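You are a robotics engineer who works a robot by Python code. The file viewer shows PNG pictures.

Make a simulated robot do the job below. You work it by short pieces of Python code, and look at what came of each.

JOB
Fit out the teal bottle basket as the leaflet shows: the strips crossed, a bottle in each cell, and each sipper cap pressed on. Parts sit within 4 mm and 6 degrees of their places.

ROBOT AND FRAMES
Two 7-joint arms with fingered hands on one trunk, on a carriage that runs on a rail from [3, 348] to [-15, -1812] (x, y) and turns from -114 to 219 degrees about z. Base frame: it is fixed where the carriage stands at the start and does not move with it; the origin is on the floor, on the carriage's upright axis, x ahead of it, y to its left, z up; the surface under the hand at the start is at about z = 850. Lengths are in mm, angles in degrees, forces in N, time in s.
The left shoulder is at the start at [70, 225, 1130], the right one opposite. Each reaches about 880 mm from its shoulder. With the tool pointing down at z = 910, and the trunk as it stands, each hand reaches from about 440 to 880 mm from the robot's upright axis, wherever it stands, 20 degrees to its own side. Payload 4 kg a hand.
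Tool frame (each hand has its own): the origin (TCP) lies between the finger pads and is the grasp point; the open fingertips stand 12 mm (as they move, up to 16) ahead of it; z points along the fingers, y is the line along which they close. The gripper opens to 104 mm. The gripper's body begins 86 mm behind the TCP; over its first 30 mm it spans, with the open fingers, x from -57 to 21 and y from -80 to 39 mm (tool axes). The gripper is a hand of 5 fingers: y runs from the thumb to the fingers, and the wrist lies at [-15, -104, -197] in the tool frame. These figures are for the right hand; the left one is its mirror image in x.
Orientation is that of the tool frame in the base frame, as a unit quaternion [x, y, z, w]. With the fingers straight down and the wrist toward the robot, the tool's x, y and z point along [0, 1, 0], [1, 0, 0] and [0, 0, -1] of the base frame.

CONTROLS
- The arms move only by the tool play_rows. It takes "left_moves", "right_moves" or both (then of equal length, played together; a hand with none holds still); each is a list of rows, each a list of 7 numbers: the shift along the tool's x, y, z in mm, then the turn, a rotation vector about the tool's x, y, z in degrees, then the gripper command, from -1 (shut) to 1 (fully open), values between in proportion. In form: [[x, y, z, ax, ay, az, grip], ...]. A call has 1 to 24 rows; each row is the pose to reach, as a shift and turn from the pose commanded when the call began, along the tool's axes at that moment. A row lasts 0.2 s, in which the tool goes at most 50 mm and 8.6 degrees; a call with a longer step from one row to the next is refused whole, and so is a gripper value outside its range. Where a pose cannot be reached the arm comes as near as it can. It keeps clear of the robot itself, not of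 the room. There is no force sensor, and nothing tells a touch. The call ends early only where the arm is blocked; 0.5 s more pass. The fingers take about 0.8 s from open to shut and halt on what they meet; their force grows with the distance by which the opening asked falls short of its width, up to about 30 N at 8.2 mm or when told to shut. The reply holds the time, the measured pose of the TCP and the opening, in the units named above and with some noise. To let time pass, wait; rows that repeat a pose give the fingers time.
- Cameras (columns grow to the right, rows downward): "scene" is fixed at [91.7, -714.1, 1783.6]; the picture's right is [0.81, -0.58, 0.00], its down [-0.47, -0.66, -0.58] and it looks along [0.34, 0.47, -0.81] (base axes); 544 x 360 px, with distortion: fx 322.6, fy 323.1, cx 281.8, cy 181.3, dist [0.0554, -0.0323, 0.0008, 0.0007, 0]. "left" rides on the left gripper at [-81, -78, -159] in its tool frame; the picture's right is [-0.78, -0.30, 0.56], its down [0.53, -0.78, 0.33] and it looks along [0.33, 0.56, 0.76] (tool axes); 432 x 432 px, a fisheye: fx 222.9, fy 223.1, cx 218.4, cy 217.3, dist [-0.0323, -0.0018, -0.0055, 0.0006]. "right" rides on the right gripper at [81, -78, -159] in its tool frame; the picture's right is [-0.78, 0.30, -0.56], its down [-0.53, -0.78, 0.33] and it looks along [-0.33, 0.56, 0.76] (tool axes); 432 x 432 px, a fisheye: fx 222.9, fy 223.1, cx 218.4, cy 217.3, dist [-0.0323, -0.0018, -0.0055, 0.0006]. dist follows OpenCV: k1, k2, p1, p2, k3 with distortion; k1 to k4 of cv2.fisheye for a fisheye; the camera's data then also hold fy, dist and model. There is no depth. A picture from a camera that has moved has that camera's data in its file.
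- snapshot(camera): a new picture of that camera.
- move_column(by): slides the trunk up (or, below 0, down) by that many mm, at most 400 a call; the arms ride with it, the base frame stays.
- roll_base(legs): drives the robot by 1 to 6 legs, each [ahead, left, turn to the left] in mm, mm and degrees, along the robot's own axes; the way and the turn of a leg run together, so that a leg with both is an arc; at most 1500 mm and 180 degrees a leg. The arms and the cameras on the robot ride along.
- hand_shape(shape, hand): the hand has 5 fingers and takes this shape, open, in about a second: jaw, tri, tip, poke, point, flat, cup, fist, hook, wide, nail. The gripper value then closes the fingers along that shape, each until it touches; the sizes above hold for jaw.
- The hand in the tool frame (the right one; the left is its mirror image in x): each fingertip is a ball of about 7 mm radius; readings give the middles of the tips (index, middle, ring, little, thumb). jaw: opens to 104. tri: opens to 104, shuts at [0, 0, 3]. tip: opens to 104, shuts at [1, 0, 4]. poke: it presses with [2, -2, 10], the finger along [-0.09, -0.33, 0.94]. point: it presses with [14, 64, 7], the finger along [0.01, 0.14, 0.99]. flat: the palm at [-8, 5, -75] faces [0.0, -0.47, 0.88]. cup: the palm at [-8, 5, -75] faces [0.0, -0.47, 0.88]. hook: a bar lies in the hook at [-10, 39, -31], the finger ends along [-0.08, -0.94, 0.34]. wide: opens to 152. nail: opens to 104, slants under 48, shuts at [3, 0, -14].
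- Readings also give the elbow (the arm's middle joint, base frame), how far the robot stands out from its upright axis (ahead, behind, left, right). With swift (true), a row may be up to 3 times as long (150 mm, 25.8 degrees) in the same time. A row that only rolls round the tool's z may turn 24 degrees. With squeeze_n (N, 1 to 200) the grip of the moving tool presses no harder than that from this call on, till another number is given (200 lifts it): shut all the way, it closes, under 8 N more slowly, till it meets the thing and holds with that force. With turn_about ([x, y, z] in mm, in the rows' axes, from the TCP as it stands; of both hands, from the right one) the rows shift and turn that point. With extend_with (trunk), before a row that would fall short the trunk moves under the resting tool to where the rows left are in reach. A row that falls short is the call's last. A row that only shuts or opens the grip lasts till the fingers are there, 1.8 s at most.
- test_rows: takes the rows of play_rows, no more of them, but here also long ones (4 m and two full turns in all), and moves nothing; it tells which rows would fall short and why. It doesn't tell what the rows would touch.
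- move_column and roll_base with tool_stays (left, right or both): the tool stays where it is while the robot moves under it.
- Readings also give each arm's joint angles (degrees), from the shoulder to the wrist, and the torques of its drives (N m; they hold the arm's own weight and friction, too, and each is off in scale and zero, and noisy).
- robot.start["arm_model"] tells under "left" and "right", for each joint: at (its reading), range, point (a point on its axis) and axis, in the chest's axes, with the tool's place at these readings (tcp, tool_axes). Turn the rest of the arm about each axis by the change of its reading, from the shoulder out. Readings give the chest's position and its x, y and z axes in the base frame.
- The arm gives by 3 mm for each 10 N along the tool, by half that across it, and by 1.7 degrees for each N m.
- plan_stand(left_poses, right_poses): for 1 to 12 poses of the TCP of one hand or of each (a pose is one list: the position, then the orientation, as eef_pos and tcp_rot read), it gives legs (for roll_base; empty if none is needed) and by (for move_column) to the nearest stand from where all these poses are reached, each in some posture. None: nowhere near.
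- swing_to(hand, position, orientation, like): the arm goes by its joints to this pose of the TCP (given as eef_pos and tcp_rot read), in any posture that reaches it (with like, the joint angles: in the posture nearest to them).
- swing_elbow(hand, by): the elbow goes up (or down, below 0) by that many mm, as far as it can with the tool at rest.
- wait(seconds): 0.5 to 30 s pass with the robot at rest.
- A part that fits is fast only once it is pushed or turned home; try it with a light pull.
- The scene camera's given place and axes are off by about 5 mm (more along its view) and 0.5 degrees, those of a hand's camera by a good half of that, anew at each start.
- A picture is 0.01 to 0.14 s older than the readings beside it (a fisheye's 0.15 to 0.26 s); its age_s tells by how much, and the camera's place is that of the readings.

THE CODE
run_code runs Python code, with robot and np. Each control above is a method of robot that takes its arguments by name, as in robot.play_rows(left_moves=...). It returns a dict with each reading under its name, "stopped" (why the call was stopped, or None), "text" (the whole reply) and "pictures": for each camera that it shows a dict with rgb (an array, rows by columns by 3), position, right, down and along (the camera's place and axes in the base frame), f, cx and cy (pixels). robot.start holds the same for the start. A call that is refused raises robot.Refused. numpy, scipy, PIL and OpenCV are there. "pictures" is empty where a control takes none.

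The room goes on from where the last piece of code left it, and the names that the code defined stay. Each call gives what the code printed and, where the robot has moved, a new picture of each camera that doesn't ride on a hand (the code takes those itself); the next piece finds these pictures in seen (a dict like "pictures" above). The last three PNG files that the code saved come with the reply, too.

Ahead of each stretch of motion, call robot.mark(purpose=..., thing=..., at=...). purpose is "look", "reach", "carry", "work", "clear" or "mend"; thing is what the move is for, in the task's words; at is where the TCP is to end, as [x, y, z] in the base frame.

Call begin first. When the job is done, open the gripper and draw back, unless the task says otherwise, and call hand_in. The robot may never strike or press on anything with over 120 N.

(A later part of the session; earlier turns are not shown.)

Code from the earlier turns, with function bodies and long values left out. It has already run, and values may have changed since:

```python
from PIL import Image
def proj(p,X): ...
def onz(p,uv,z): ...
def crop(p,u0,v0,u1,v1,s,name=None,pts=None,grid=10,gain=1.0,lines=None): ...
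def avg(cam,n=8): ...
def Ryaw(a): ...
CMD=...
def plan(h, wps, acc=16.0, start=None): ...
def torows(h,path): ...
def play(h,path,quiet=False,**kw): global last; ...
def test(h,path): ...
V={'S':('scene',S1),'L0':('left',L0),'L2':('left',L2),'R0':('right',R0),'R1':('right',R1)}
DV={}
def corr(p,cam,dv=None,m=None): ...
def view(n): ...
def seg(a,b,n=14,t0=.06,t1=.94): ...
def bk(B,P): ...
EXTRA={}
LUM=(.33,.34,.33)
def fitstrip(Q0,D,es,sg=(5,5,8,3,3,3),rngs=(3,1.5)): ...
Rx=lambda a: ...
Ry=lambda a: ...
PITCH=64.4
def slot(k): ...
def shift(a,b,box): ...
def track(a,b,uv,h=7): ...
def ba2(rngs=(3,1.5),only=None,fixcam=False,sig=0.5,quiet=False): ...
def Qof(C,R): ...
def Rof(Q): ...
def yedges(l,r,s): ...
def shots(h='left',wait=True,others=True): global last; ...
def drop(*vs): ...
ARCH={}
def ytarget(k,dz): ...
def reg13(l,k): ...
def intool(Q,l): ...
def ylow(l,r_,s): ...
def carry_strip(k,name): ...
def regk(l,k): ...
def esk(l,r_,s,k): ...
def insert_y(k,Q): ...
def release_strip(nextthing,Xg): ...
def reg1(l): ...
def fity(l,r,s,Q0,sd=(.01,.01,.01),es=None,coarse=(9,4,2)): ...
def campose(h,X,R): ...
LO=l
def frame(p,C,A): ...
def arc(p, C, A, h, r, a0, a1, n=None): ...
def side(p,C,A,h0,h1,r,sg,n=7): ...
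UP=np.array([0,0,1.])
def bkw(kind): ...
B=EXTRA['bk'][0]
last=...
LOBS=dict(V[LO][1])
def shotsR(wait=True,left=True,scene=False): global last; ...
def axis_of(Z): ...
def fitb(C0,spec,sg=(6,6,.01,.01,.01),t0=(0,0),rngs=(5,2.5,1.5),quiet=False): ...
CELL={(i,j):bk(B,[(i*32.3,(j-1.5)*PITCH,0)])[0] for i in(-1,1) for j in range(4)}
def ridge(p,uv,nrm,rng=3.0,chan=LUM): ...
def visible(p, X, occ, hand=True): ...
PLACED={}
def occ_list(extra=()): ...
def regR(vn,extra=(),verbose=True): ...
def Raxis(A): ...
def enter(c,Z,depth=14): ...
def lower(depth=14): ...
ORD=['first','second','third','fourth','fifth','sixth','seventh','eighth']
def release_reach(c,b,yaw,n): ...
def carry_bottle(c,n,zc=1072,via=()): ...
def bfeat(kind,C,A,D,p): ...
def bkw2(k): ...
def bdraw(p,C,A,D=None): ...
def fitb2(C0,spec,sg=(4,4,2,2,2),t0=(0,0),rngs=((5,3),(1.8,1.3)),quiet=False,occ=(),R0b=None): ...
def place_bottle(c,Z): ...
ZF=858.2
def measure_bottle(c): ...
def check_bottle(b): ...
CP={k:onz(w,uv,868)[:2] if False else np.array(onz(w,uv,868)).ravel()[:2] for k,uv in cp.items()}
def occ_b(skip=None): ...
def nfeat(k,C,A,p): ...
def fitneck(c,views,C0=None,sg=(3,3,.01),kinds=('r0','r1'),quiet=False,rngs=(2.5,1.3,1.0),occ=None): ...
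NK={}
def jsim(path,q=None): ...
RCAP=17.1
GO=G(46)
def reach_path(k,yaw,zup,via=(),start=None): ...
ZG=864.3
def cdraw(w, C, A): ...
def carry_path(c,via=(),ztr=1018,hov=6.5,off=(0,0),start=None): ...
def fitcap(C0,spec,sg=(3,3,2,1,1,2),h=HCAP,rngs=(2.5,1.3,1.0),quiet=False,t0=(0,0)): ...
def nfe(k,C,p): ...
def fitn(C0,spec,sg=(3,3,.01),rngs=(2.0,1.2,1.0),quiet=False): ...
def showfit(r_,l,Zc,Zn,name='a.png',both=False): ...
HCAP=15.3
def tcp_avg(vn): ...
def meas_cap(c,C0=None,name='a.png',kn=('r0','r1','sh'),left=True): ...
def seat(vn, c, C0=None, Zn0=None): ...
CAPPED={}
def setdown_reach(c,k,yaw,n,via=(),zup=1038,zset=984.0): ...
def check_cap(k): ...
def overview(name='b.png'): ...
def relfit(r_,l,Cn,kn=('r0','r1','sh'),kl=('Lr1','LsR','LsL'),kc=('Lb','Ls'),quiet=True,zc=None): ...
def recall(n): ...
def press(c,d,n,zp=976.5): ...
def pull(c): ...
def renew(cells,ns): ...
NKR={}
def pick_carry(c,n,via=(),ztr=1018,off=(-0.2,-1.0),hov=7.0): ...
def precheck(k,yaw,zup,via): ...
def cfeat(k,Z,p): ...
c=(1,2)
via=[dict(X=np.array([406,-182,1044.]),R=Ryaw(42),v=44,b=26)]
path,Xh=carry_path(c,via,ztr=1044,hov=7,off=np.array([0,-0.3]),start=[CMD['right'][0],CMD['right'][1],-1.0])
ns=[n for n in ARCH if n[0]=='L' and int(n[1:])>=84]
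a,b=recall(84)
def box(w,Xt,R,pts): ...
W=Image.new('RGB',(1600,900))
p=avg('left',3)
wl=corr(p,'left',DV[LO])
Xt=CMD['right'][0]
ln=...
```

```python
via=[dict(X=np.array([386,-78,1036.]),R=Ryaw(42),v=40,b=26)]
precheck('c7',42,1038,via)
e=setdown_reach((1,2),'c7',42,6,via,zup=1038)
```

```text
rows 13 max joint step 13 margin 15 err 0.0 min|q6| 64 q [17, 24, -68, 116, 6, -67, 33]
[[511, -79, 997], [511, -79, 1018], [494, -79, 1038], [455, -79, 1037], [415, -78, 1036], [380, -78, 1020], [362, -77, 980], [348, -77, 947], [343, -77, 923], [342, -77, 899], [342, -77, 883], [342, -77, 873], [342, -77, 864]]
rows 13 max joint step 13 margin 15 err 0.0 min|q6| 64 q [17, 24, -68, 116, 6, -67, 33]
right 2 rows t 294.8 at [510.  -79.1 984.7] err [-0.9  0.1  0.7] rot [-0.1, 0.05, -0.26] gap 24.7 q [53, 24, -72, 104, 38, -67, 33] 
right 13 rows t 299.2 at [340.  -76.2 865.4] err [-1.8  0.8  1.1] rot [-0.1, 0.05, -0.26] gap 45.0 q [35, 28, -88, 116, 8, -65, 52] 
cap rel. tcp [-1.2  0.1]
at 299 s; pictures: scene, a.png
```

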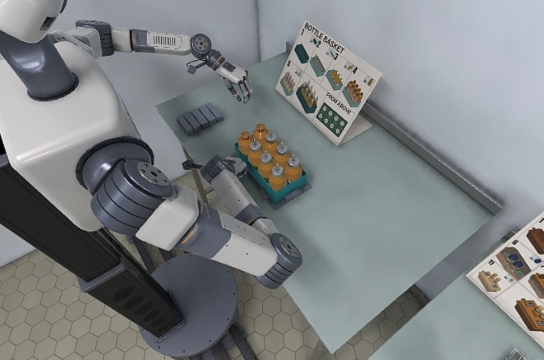

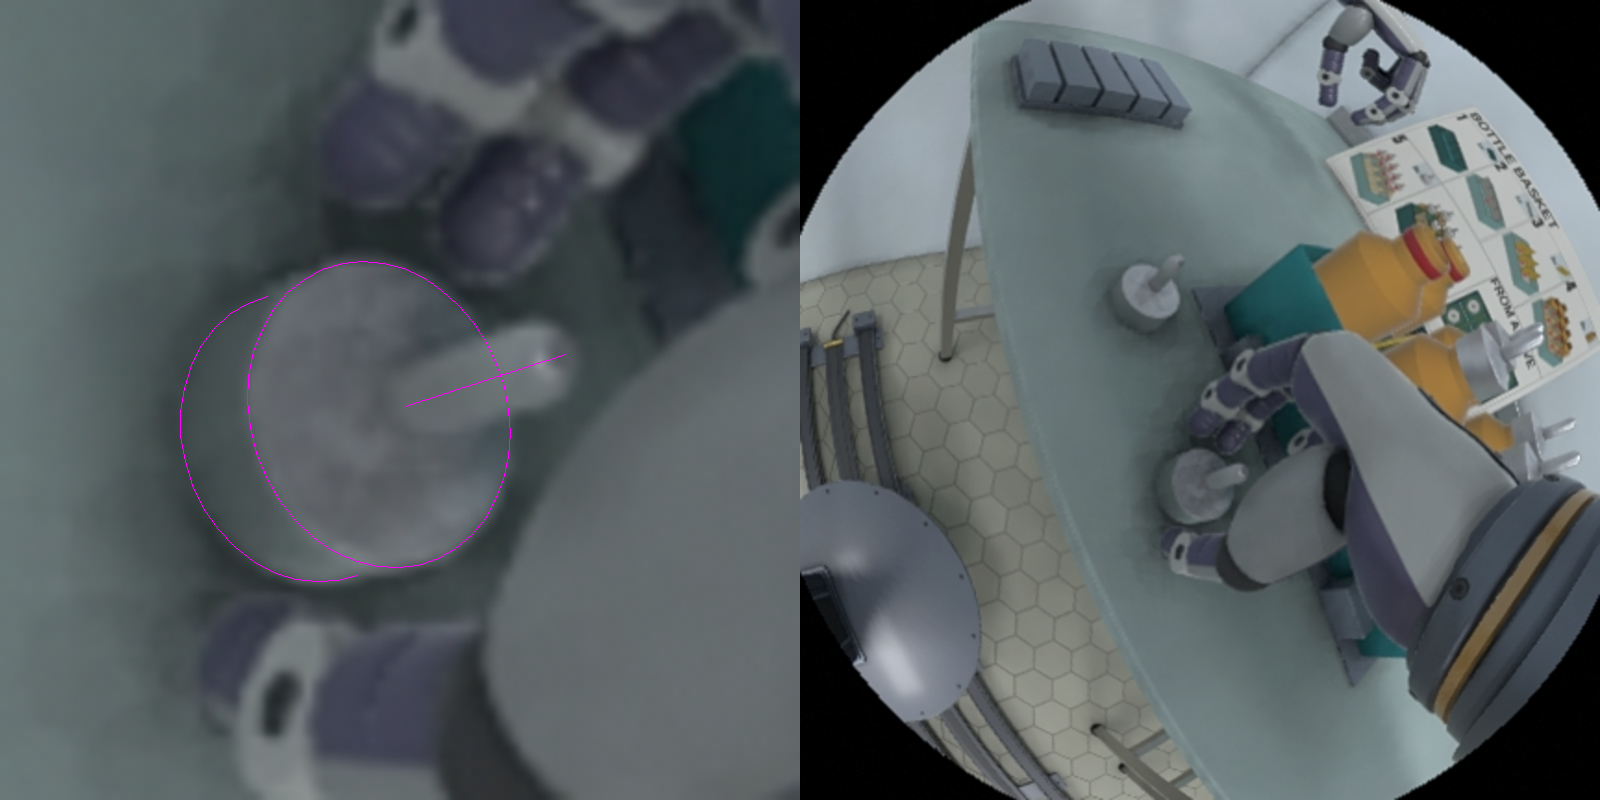

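```python
renew([(-1,3),(1,3)],[84,86,88,90])
for cc in [(-1,3),(1,3)]: NK[cc]=np.r_[(NKR[cc]+NK[cc][:2])/2,ZF]
c=(-1,3)
via=[dict(X=np.array([372,-52,1016.]),R=Ryaw(42),v=40,b=28)]
path,Xh=carry_path(c,via,ztr=1018,hov=7,off=np.array([0,-0.3]),start=[CMD['right'][0],CMD['right'][1],-1.0]);print(np.array([p[0] for p in path]).round().astype(int).tolist())
d=pick_carry(c,6,via,ztr=1018,off=(0,-0.3))
```

```text
(-1, 3) was [446.2 -15.3] now [[446.2, -16.9], [445.7, -15.4], [445.5, -16.2], [447.0, -16.9]]
(1, 3) was [509.7 -14.2] now [[510.5, -15.3], [509.8, -14.1], [509.3, -14.8], [510.9, -15.6]]
[[342, -77, 876], [342, -77, 894], [343, -76, 922], [352, -68, 956], [364, -58, 992], [390, -44, 1016], [418, -30, 1017], [438, -20, 1018], [446, -16, 1010], [446, -16, 1001]]
rows 10 max joint step 19 margin 17 err 0.0 min|q6| 69 q [63, 17, -86, 110, 36, -71, 52]
right 1 rows t 300.4 at [340.3 -76.2 865.6] err [-1.5  0.8  1.3] rot [-0.1, 0.05, -0.26] gap 30.0 q [35, 28, -88, 116, 8, -65, 52] 
right 10 rows t 302.9 at [ 445.6  -17.3 1001.1] err [-0.5 -1.1 -0.3] rot [-0.1, 0.05, -0.26] gap 24.4 q [52, 16, -75, 110, 31, -77, 43] 
[[7.6, 18.4, 4.3], [-9.3, 19.5, 3.3], [-25.5, -4.0, -66.5], [-36.6, -5.8, -70.3], [0.2, -22.9, 2.8]]
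tmp [444.23, -17.37, 1002.81, 443.45, -14.33, 860.05, 3.32, -0.78] sd [0.36, 0.15, 0.53, 0.32, 0.26, 0.63, 0.38, 0.56]
     R92:3/0.1/0.4 R92:8/-0.3/0.3 R92:5/-0.1/0.2 R92:9/-0.1/0.3 R92:9/0.0/0.2 R92:7/-0.0/0.2 R92:10/-0.0/0.3 L92:6/-0.2/0.2 L92:5/-0.0/0.1 L92:8/0.1/0.3 L92:2/-0.1/0.6 L92:3/-0.2/0.5
cam-tcp [ 443.8  -15.5 1002.5] right only [0.2 3. ] both [-0.8  3. ] rim over mouth 3.5 cap-tcp [ 0.5 -1.9  0.3] left shift [ 3.3 -0.8]
at 303 s; pictures: scene, a.png
```

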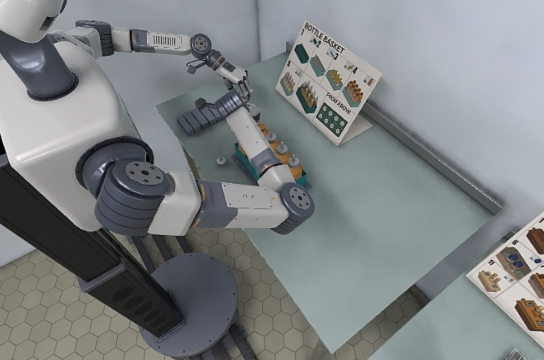

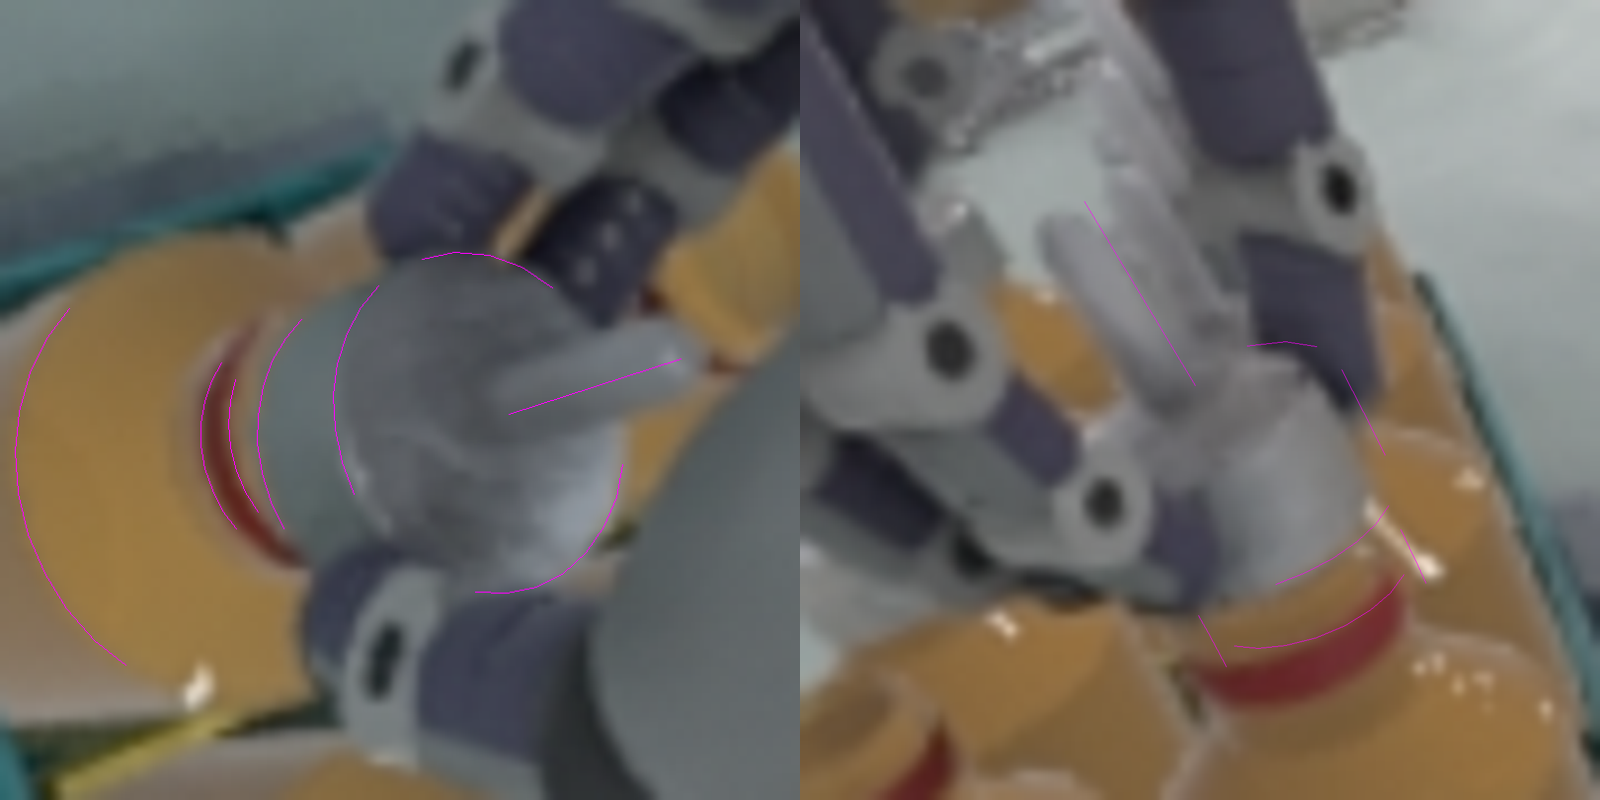

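```python
def press(c,d,n,zp=976.5):
    X,R,g=CMD['right'];xy=X[:2]+d
    robot.mark(purpose='work',thing=ORD[n]+' sipper cap',at=[float(xy[0]),float(xy[1]),984])
    tq0=np.array(last['right_joint torques'])
    zs=([X[2]-0.3] if np.linalg.norm(d)>1.8 else [])+[X[2]-1.5,X[2]-4.5,X[2]-8.5,987.5,983,979,zp]
    r=play('right',[(np.r_[xy,z],R,g) for z in zs]);print('torque change',np.array(r['right_joint torques'])-tq0)
    return r
press(c,np.array([-0.3,2.9]),6,zp=977.0);pull(c)
```

```text
right 8 rows t 305.2 at [445.8 -11.5 984.7] err [0.  1.8 7.7] rot [0.28, -0.5, -0.16] gap 25.1 q [51, 15, -77, 108, 29, -74, 44] 
torque change [-4.   2.9 -4.  -2.9  0.8 -0.7 -0.1]
right 3 rows t 306.2 at [444.  -13.1 989.3] err [-1.8  0.2 -1.2] rot [0.0, 0.0, -0.16] gap 25.0 q [52, 15, -76, 109, 30, -76, 44] 
seat pressed 127.9 pulled 127.1 [0.1 0.6]
at 307 s; pictures: scene, c.png
```

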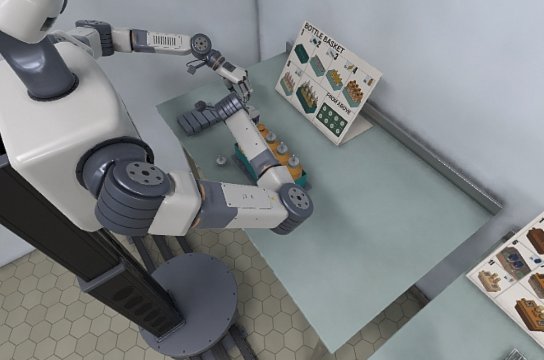

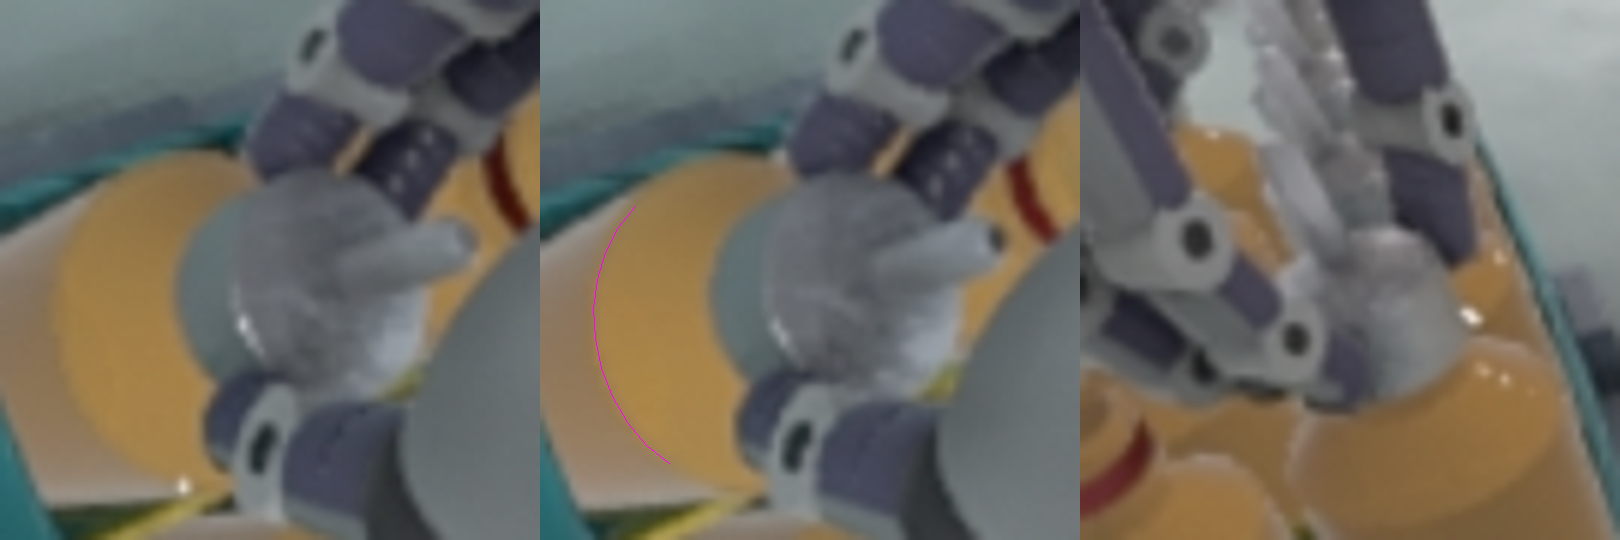

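```python
wl=view('L60');print('plate corner',onz(wl,(379,202.5),853.5))
X8=np.r_[CP['c8'],ZG];R=Ryaw(42)
tips=X8+np.array([[9,30,4],[-9,30,4],[0,-30.5,3]])@R.T;print(tips)
crop(wl,335,130,432,230,9,'a.png',grid=10,gain=1.4,lines=[proj(wl,arc(wl,np.r_[t[:2],853],UP,0,7,0,360,20)[0]) for t in tips])
via=[dict(X=np.array([384,18,1034.]),R=Ryaw(42),v=36,b=22)]
precheck('c8',42,1038,via)
```

```text
plate corner [400.5  36.6 853.5]
[[373.4  53.2 860.3]
 [385.4  39.8 860.3]
 [334.4   6.  861.3]]
rows 12 max joint step 11 margin 28 err 0.0 min|q6| 70 q [28, 9, -78, 102, 6, -70, 42]
[[446, -13, 997], [446, -13, 1017], [433, -7, 1037], [402, 9, 1035], [379, 20, 1014], [368, 23, 974], [360, 26, 943], [357, 26, 919], [357, 26, 897], [357, 26, 882], [357, 26, 872], [357, 26, 864]]
at 307 s; pictures: a.png
```

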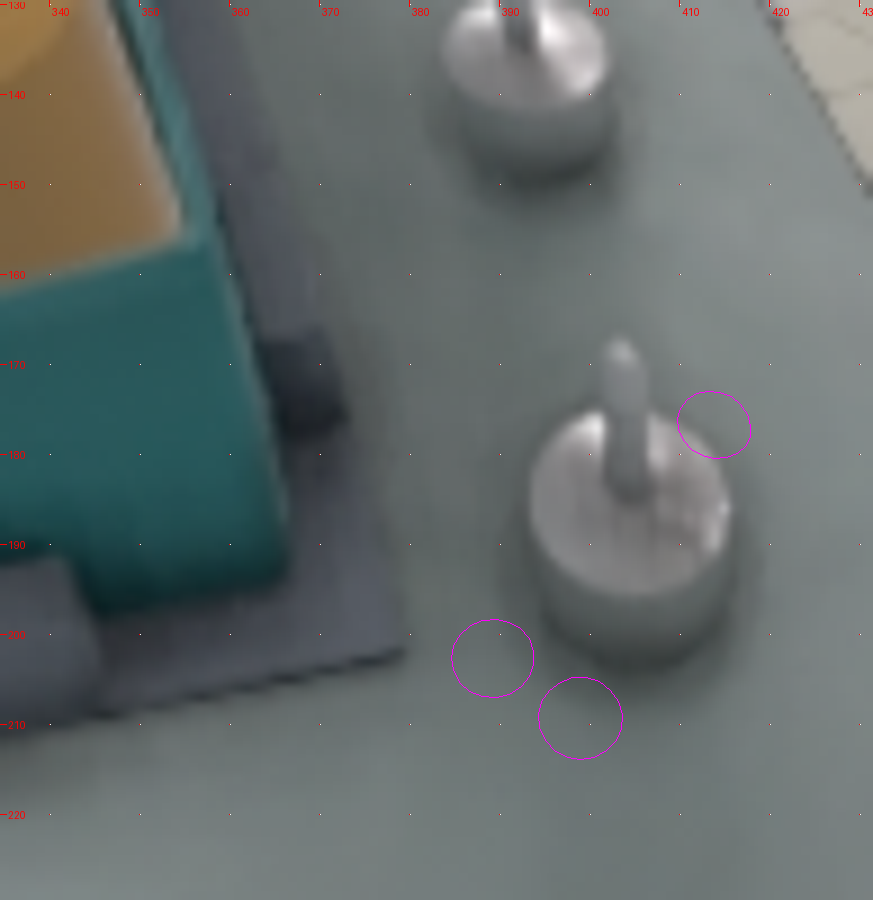

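```python
e=setdown_reach((-1,3),'c8',42,7,via,zup=1038)
p=avg('left',3);crop(p,250,40,432,230,6,'b.png',grid=0,gain=1.3)
```

```text
rows 12 max joint step 11 margin 28 err 0.0 min|q6| 70 q [28, 9, -78, 102, 6, -70, 42]
right 2 rows t 307.3 at [444.2 -13.1 985.6] err [-1.6  0.2  1.6] rot [0.0, 0.0, -0.16] gap 25.0 q [51, 15, -76, 108, 29, -75, 44] 
right 12 rows t 311.4 at [356.7  26.8 865. ] err [-0.4  0.3  0.7] rot [-0.1, 0.05, -0.16] gap 46.3 q [39, 10, -90, 102, 10, -68, 55] 
cap rel. tcp [-2.9 -0.6]
at 311 s; pictures: scene, a.png, b.png
```

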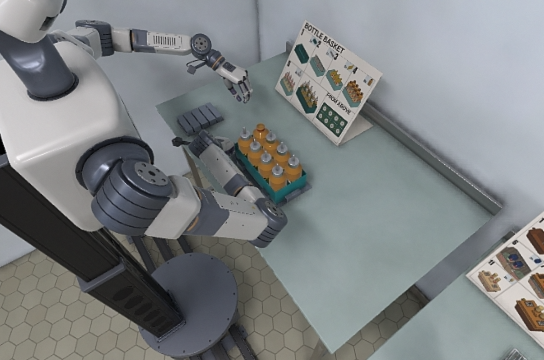

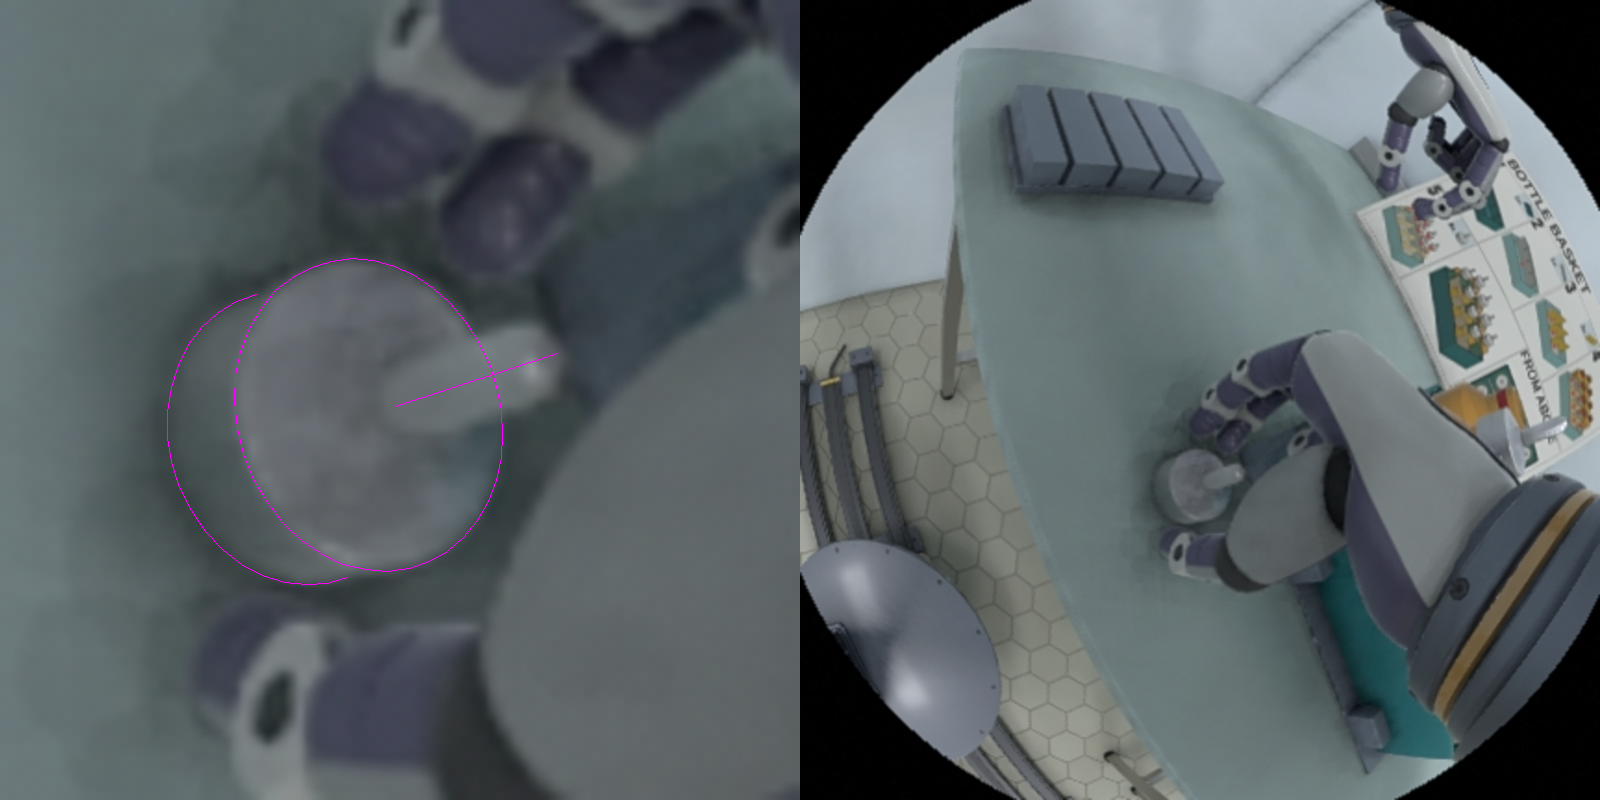

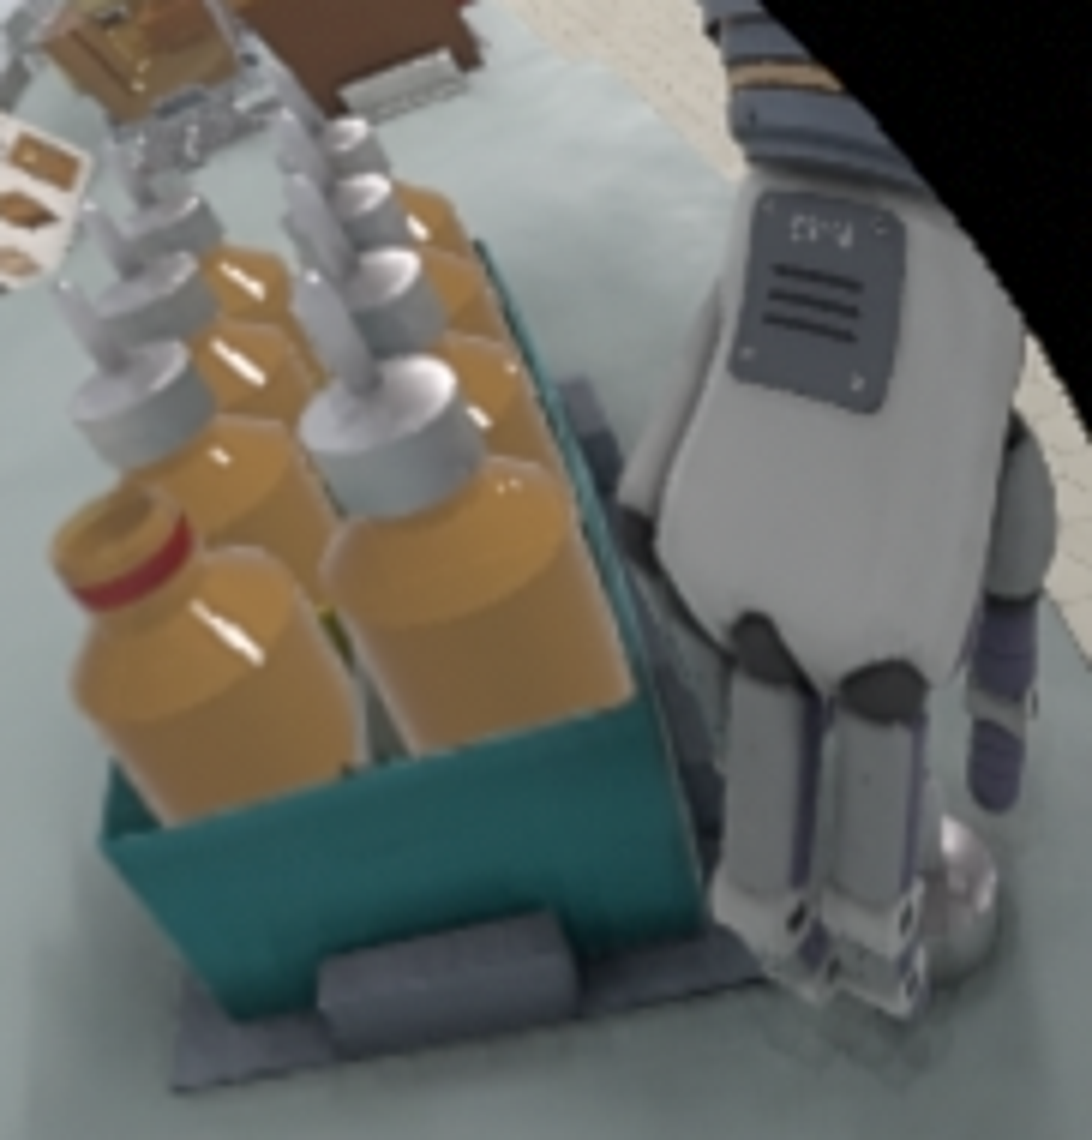

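```python
c=(1,3)
via=[dict(X=np.array([386,21,1043.]),R=Ryaw(42),v=40,b=24)]
path,Xh=carry_path(c,via,ztr=1043,hov=7,off=np.array([0.3,0.8]),start=[CMD['right'][0],CMD['right'][1],-1.0]);print(np.array([p[0] for p in path]).round().astype(int).tolist())
d=pick_carry(c,7,via,ztr=1043,off=(0.3,0.8))
```

```text
[[357, 26, 876], [357, 26, 894], [358, 26, 920], [365, 25, 955], [374, 23, 993], [385, 21, 1031], [419, 12, 1043], [456, 1, 1043], [484, -7, 1043], [504, -12, 1043], [510, -14, 1033], [510, -14, 1022], [510, -14, 1010], [510, -14, 1001]]
rows 14 max joint step 12 margin 28 err 0.0 min|q6| 65 q [64, 15, -82, 98, 41, -65, 42]
right 1 rows t 313.0 at [356.9  27.  865.4] err [-0.2  0.5  1.1] rot [-0.1, 0.05, -0.16] gap 28.7 q [39, 10, -90, 102, 10, -68, 55] 
right 14 rows t 316.2 at [ 510.7  -15.7 1001. ] err [ 0.5 -1.9 -0.4] rot [-0.1, 0.05, -0.16] gap 27.1 q [55, 14, -72, 98, 36, -71, 35] 
[[9.6, 19.1, 4.2], [-9.0, 20.2, 4.1], [-25.2, -4.0, -66.3], [-36.3, -5.1, -71.4], [1.5, -23.0, 3.3]]
tmp [510.17, -15.72, 1002.53, 508.78, -14.64, 859.58, 1.77, -0.95] sd [0.33, 0.15, 0.5, 0.31, 0.26, 0.59, 0.37, 0.53]
     R96:5/-0.1/0.3 R96:8/-0.2/0.3 R96:5/-0.4/0.1 R96:9/-0.0/0.3 R96:9/-0.1/0.2 R96:7/0.0/0.1 R96:10/-0.0/0.2 L96:6/-0.2/0.1 L96:5/-0.0/0.1 L96:8/0.1/0.2 L96:3/-0.4/0.3 L96:2/0.6/0.2
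cam-tcp [ 509.   -13.6 1001.8] right only [-0.7  1. ] both [-1.4  1.1] rim over mouth 3.7 cap-tcp [ 1.2 -2.1  0.7] left shift [ 1.8 -1. ]
at 317 s; pictures: scene, a.png
```

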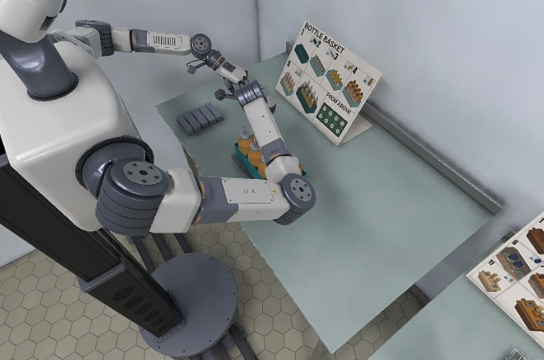

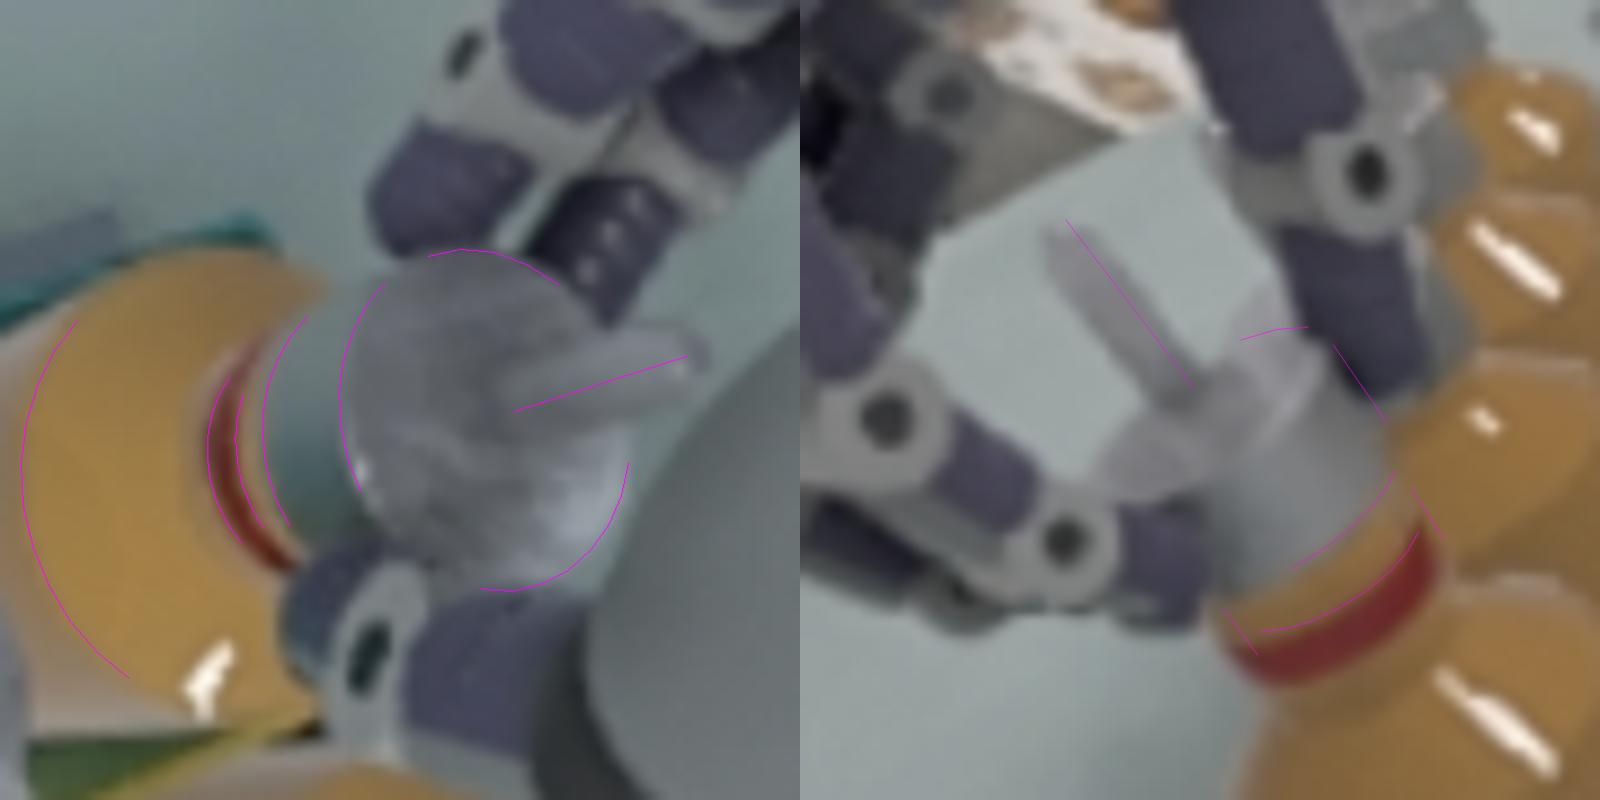

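```python
press(c,np.array([-0.9,1.0]),7,zp=977.0);pull(c)
```

```text
right 7 rows t 318.5 at [510.4 -11.4 983.2] err [1.1 1.4 6.2] rot [0.22, -0.35, -0.16] gap 28.2 q [53, 13, -73, 96, 34, -69, 35] 
torque change [-2.9  1.3 -3.1 -2.   0.5 -0.6 -0. ]
right 3 rows t 319.6 at [508.9 -12.  990.4] err [-0.4  0.8 -0.1] rot [-0.06, 0.15, -0.16] gap 27.0 q [54, 13, -72, 97, 35, -70, 35] 
seat pressed 127.5 pulled 127.6 [0.3 3. ]
at 320 s; pictures: scene, c.png
```

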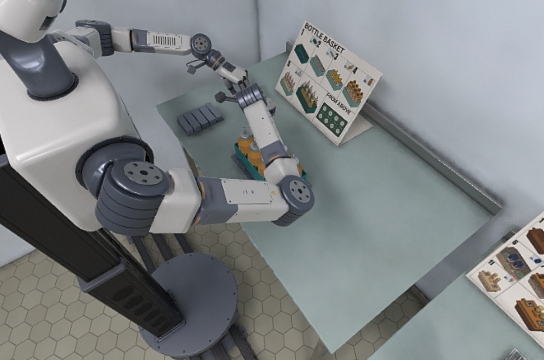

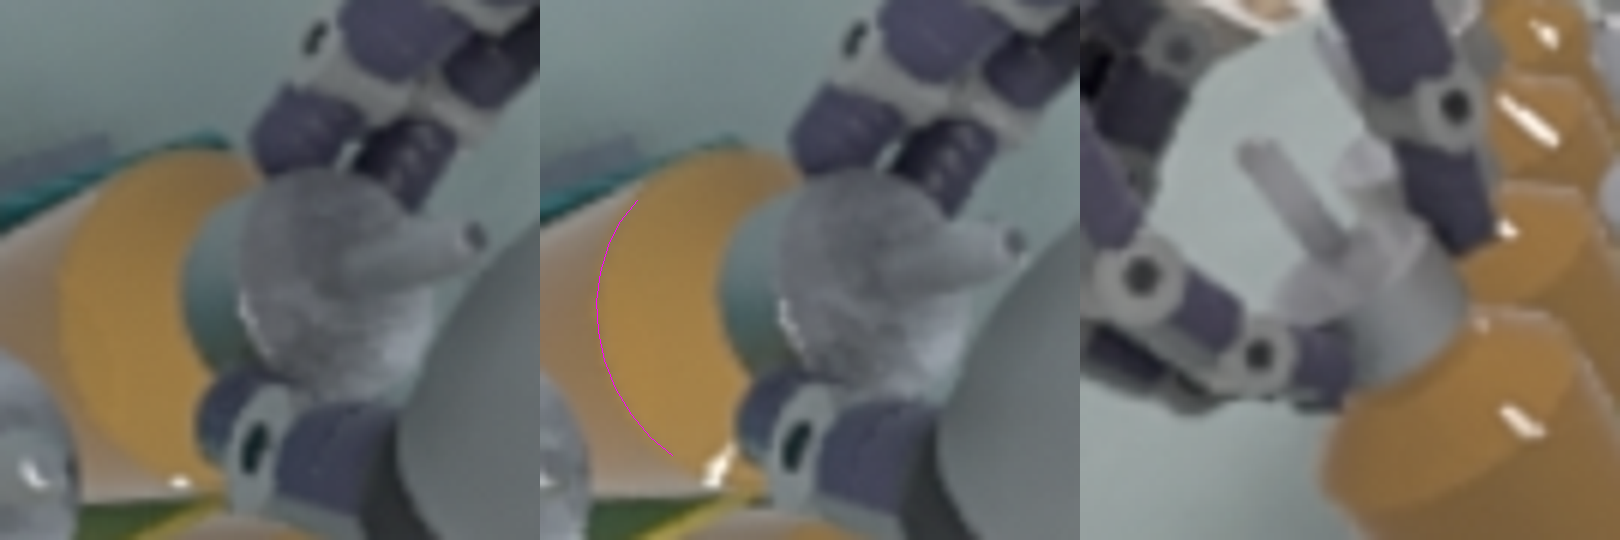

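```python
X,R,g=CMD['right'];Xs=np.r_[X[:2]+[0.6,-0.8],984.0];Xe=np.array([470,-90,1110.])
path=plan('right',[dict(X=Xs+[0,0,14],v=16),dict(X=np.r_[Xs[:2],1050],v=30,b=18),dict(X=Xe,g=1.0,v=36)],acc=12,start=[Xs,R,GO]);print(jsim(path))
t=test('right',path);print(t);assert 'every row' in t
robot.mark(purpose='work',thing='eighth sipper cap',at=Xs.tolist())
play('right',[(Xs+[0,0,2.5],R,g),(Xs,R,g)])
robot.mark(purpose='clear',thing='eighth sipper cap',at=Xe.tolist())
play('right',[(Xs,R,GO)],quiet=True);CAPPED[c]=True
XL,RL,gL=CMD['left'];n=len(path)
pl_=[(XL,RL,float(gL+(1-gL)*(i+1)/n)) for i in range(n)]
last=robot.play_rows(right_moves=torows('right',path),left_moves=torows('left',pl_))
CMD['right']=list(path[-1]);CMD['left']=list(pl_[-1]);print(last['stopped'],last['right_eef_pos'],last['right_finger_gap'],last['left_eef_pos'],last['left_finger_gap'])
r_,l,s=shotsR(wait=False,scene=True)
crop(view(r_),0,0,432,432,3,'a.png',grid=0,gain=1.2)
crop(view(l),235,30,400,235,6,'b.png',grid=0,gain=1.3)
```

```text
rows 8 max joint step 9 margin 26 err 0.0 min|q6| 65 q [82, 30, -85, 118, 56, -69, 50]
every row is in reach
right 2 rows t 320.7 at [510.3 -15.  984.9] err [ 0.4 -1.4  0.9] rot [-0.06, 0.15, -0.16] gap 27.0 q [53, 14, -73, 97, 35, -69, 35] 
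None [469.6, -91.2, 1109.9] 97.5 [539.8, 149.2, 975.9] 97.8
at 326 s; pictures: scene, a.png, b.png
```

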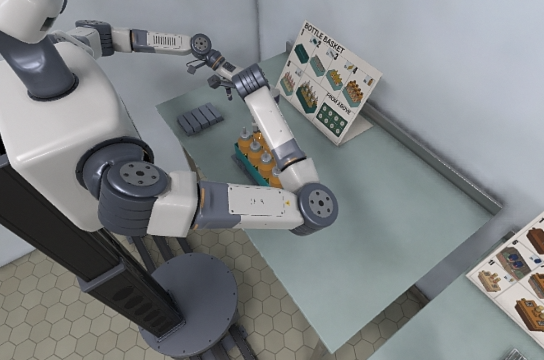

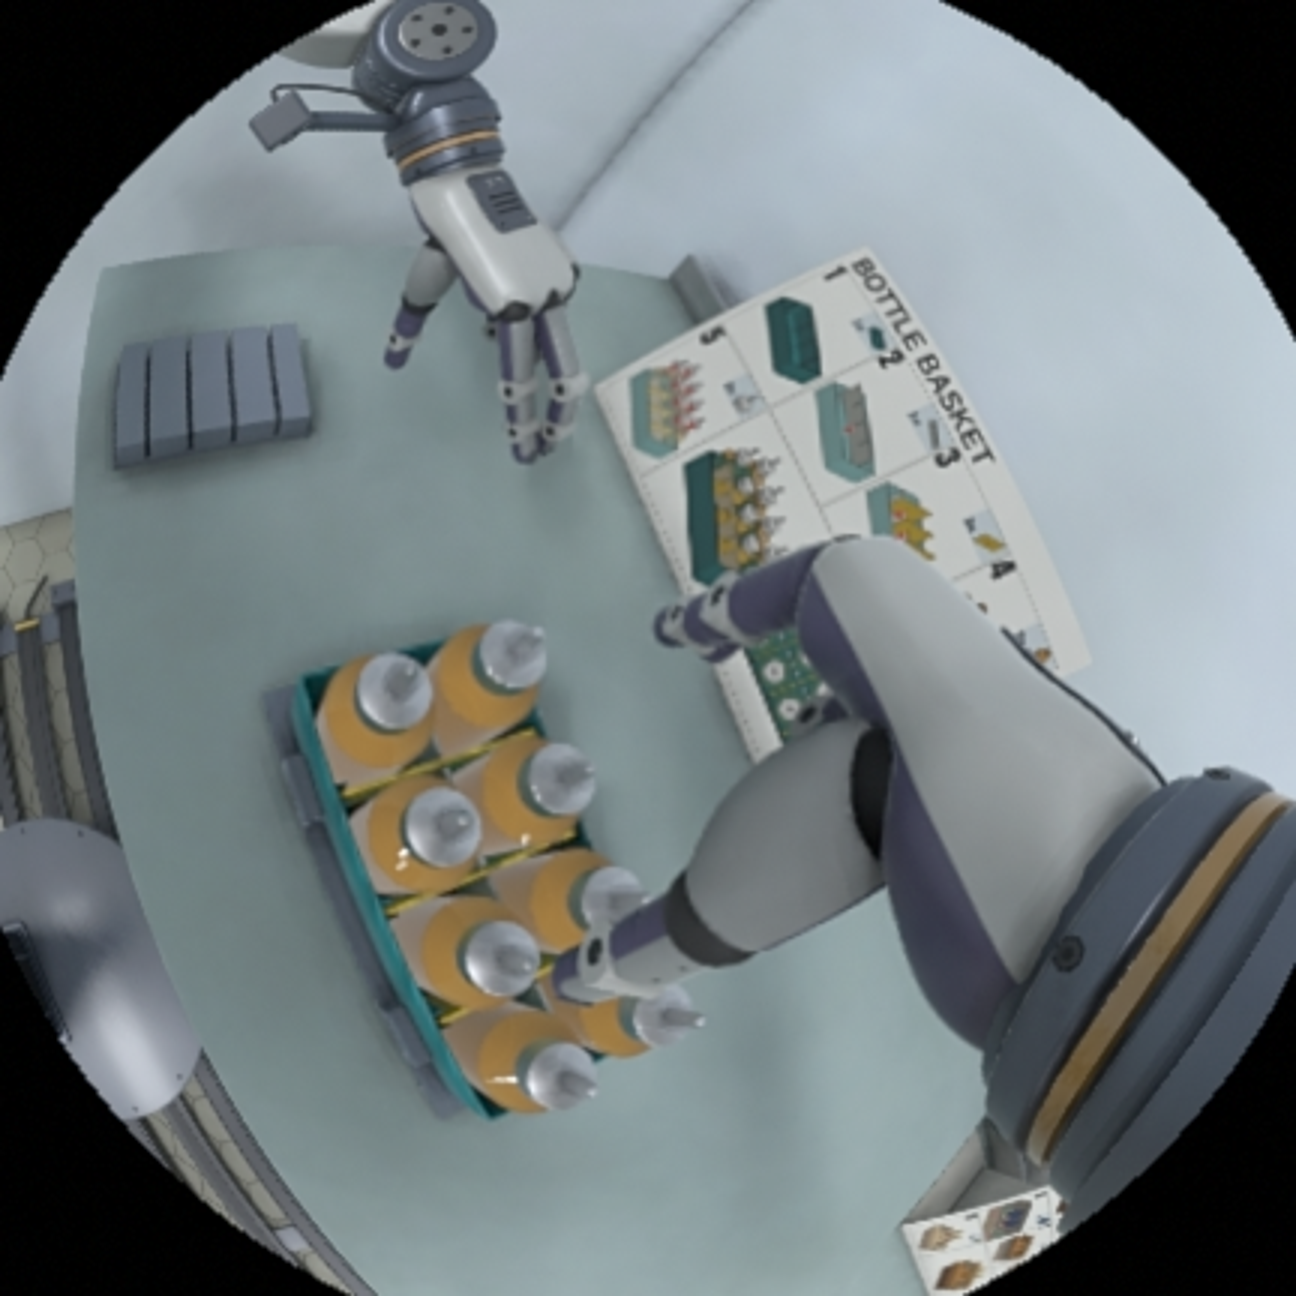

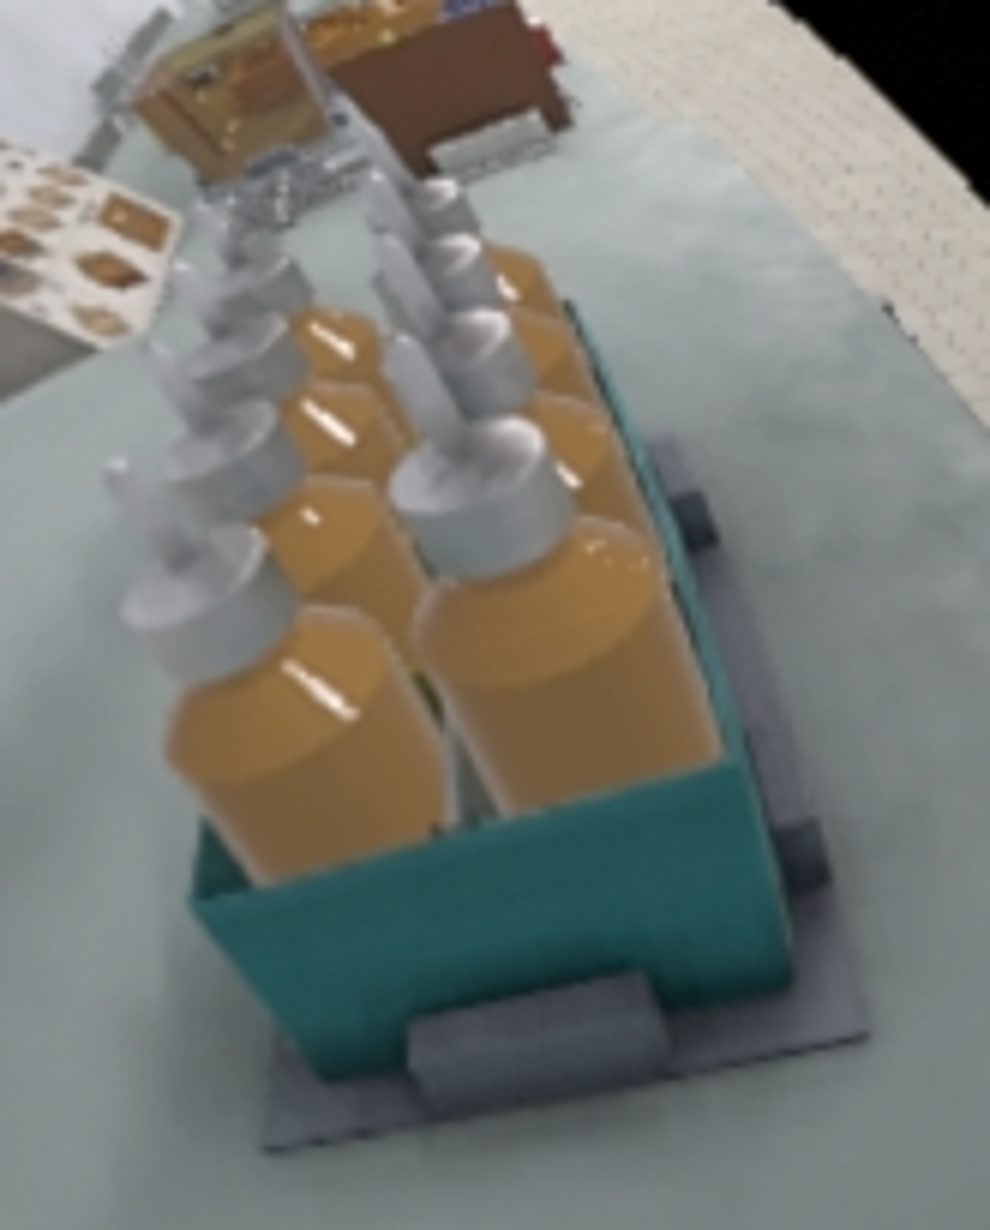

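```python
V[r_]=('right',avg('right',10));p=avg('left',10)
for q in ['position','right','down','along']: p[q]=LOBS[q]
V[l]=('left',p)
for cc in PLACED: PLACED[cc]=np.r_[CELL[cc][:2],ZF]
_vis=visible
def visible(p,X,occ,hand=True): return _vis(p,X,occ,hand=False)
regR(r_)
visible=_vis
w=view(r_);wl=view(l);FIN={}
for cc in sorted(CELL):
    Z=np.r_[CELL[cc][:2],985.0]
    a0,a1=(-140,140)
    if cc==(1,1): a0,a1=(-150,10)
    if cc==(1,0): a0,a1=(-20,150)
    es=[(r_,(lambda Z,p,a0=a0,a1=a1:arc(p,Z[:3],UP,0,RCAP,a0,a1,22)),dict(chan=None,thr=3))]
    EXTRA['tmp']=[Z.copy(),Z.copy(),np.array([4,4,.01]),es];ba2(rngs=(3,1.5,1.1),only=['tmp'],fixcam=True,quiet=True);Z=EXTRA.pop('tmp')[0]
    Z1=Z.copy()
    es+=[(l,lambda Z,p:arc(p,Z[:3],UP,0,RCAP,10,75,7),dict(chan=LUM,thr=1.5)),(l,lambda Z,p:side(p,Z[:3],UP,-13,-2,RCAP,1,5),dict(chan=None,thr=2)),(l,lambda Z,p:arc(p,Z[:3],UP,-HCAP,RCAP,35 if cc[1]<3 else -50,75,7),dict(chan=(1,0,-1),thr=2))]
    EXTRA['tmp']=[Z.copy(),Z.copy(),np.array([4,4,2]),es];ba2(rngs=(2,1.3,1.0),only=['tmp'],fixcam=True,quiet=True);Z=EXTRA.pop('tmp')[0];FIN[cc]=Z
    print(cc,'top view off',Z1[:2]-CELL[cc][:2],'| both off',Z[:2]-CELL[cc][:2],'%.1f'%np.linalg.norm(Z[:2]-CELL[cc][:2]),'top z %.1f'%Z[2])
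ln=[proj(w,arc(w,np.r_[CELL[cc][:2],985.0],UP,0,RCAP,0,360,30)[0]) for cc in CELL]
ln+=[proj(w,np.array(seg(*bk(B,[(-62,k*PITCH,-1),(62,k*PITCH,-1)]),n=12,t0=0,t1=1)[0])) for k in(-1,0,1)]
crop(w,80,195,245,385,7,'a.png',grid=0,gain=1.2,lines=ln)
crop(wl,245,40,365,190,9,'b.png',grid=0,gain=1.3,lines=[L for cc in CELL for L in [proj(wl,arc(wl,FIN[cc],UP,0,RCAP,-180,180,30)[0]),proj(wl,np.array([FIN[cc]+[0,0,4],FIN[cc]+[0,0,30]]))]])
```

```text
R99 shift [ 0.5 -0.3 -0.1] rot [-0.01, 0.03, -0.02] [(1, -0.0), (2, -0.4), (3, -0.4), (2, 0.8), (2, 1.4), (1, -0.4), (11, -0.1)]
(-1, 0) top view off [-0.9 -0.1] | both off [-0.7 -0.1] 0.7 top z 985.0
(-1, 1) top view off [-0.6 -0.4] | both off [-0.8 -0.1] 0.8 top z 986.5
(-1, 2) top view off [-1.5 -0.9] | both off [-2. -1.] 2.2 top z 987.2
(-1, 3) top view off [-1.4 -1.9] | both off [-1.6 -2. ] 2.5 top z 985.6
(1, 0) top view off [-3.3  0.6] | both off [-2.7  0.4] 2.7 top z 984.5
(1, 1) top view off [-1.8  0.6] | both off [-1.2  0.6] 1.3 top z 984.9
(1, 2) top view off [-2.2  0.5] | both off [-1.1  0.6] 1.2 top z 985.3
(1, 3) top view off [-2.6  0.5] | both off [-1.3  0.8] 1.5 top z 985.2
at 331 s; pictures: a.png, b.png
```

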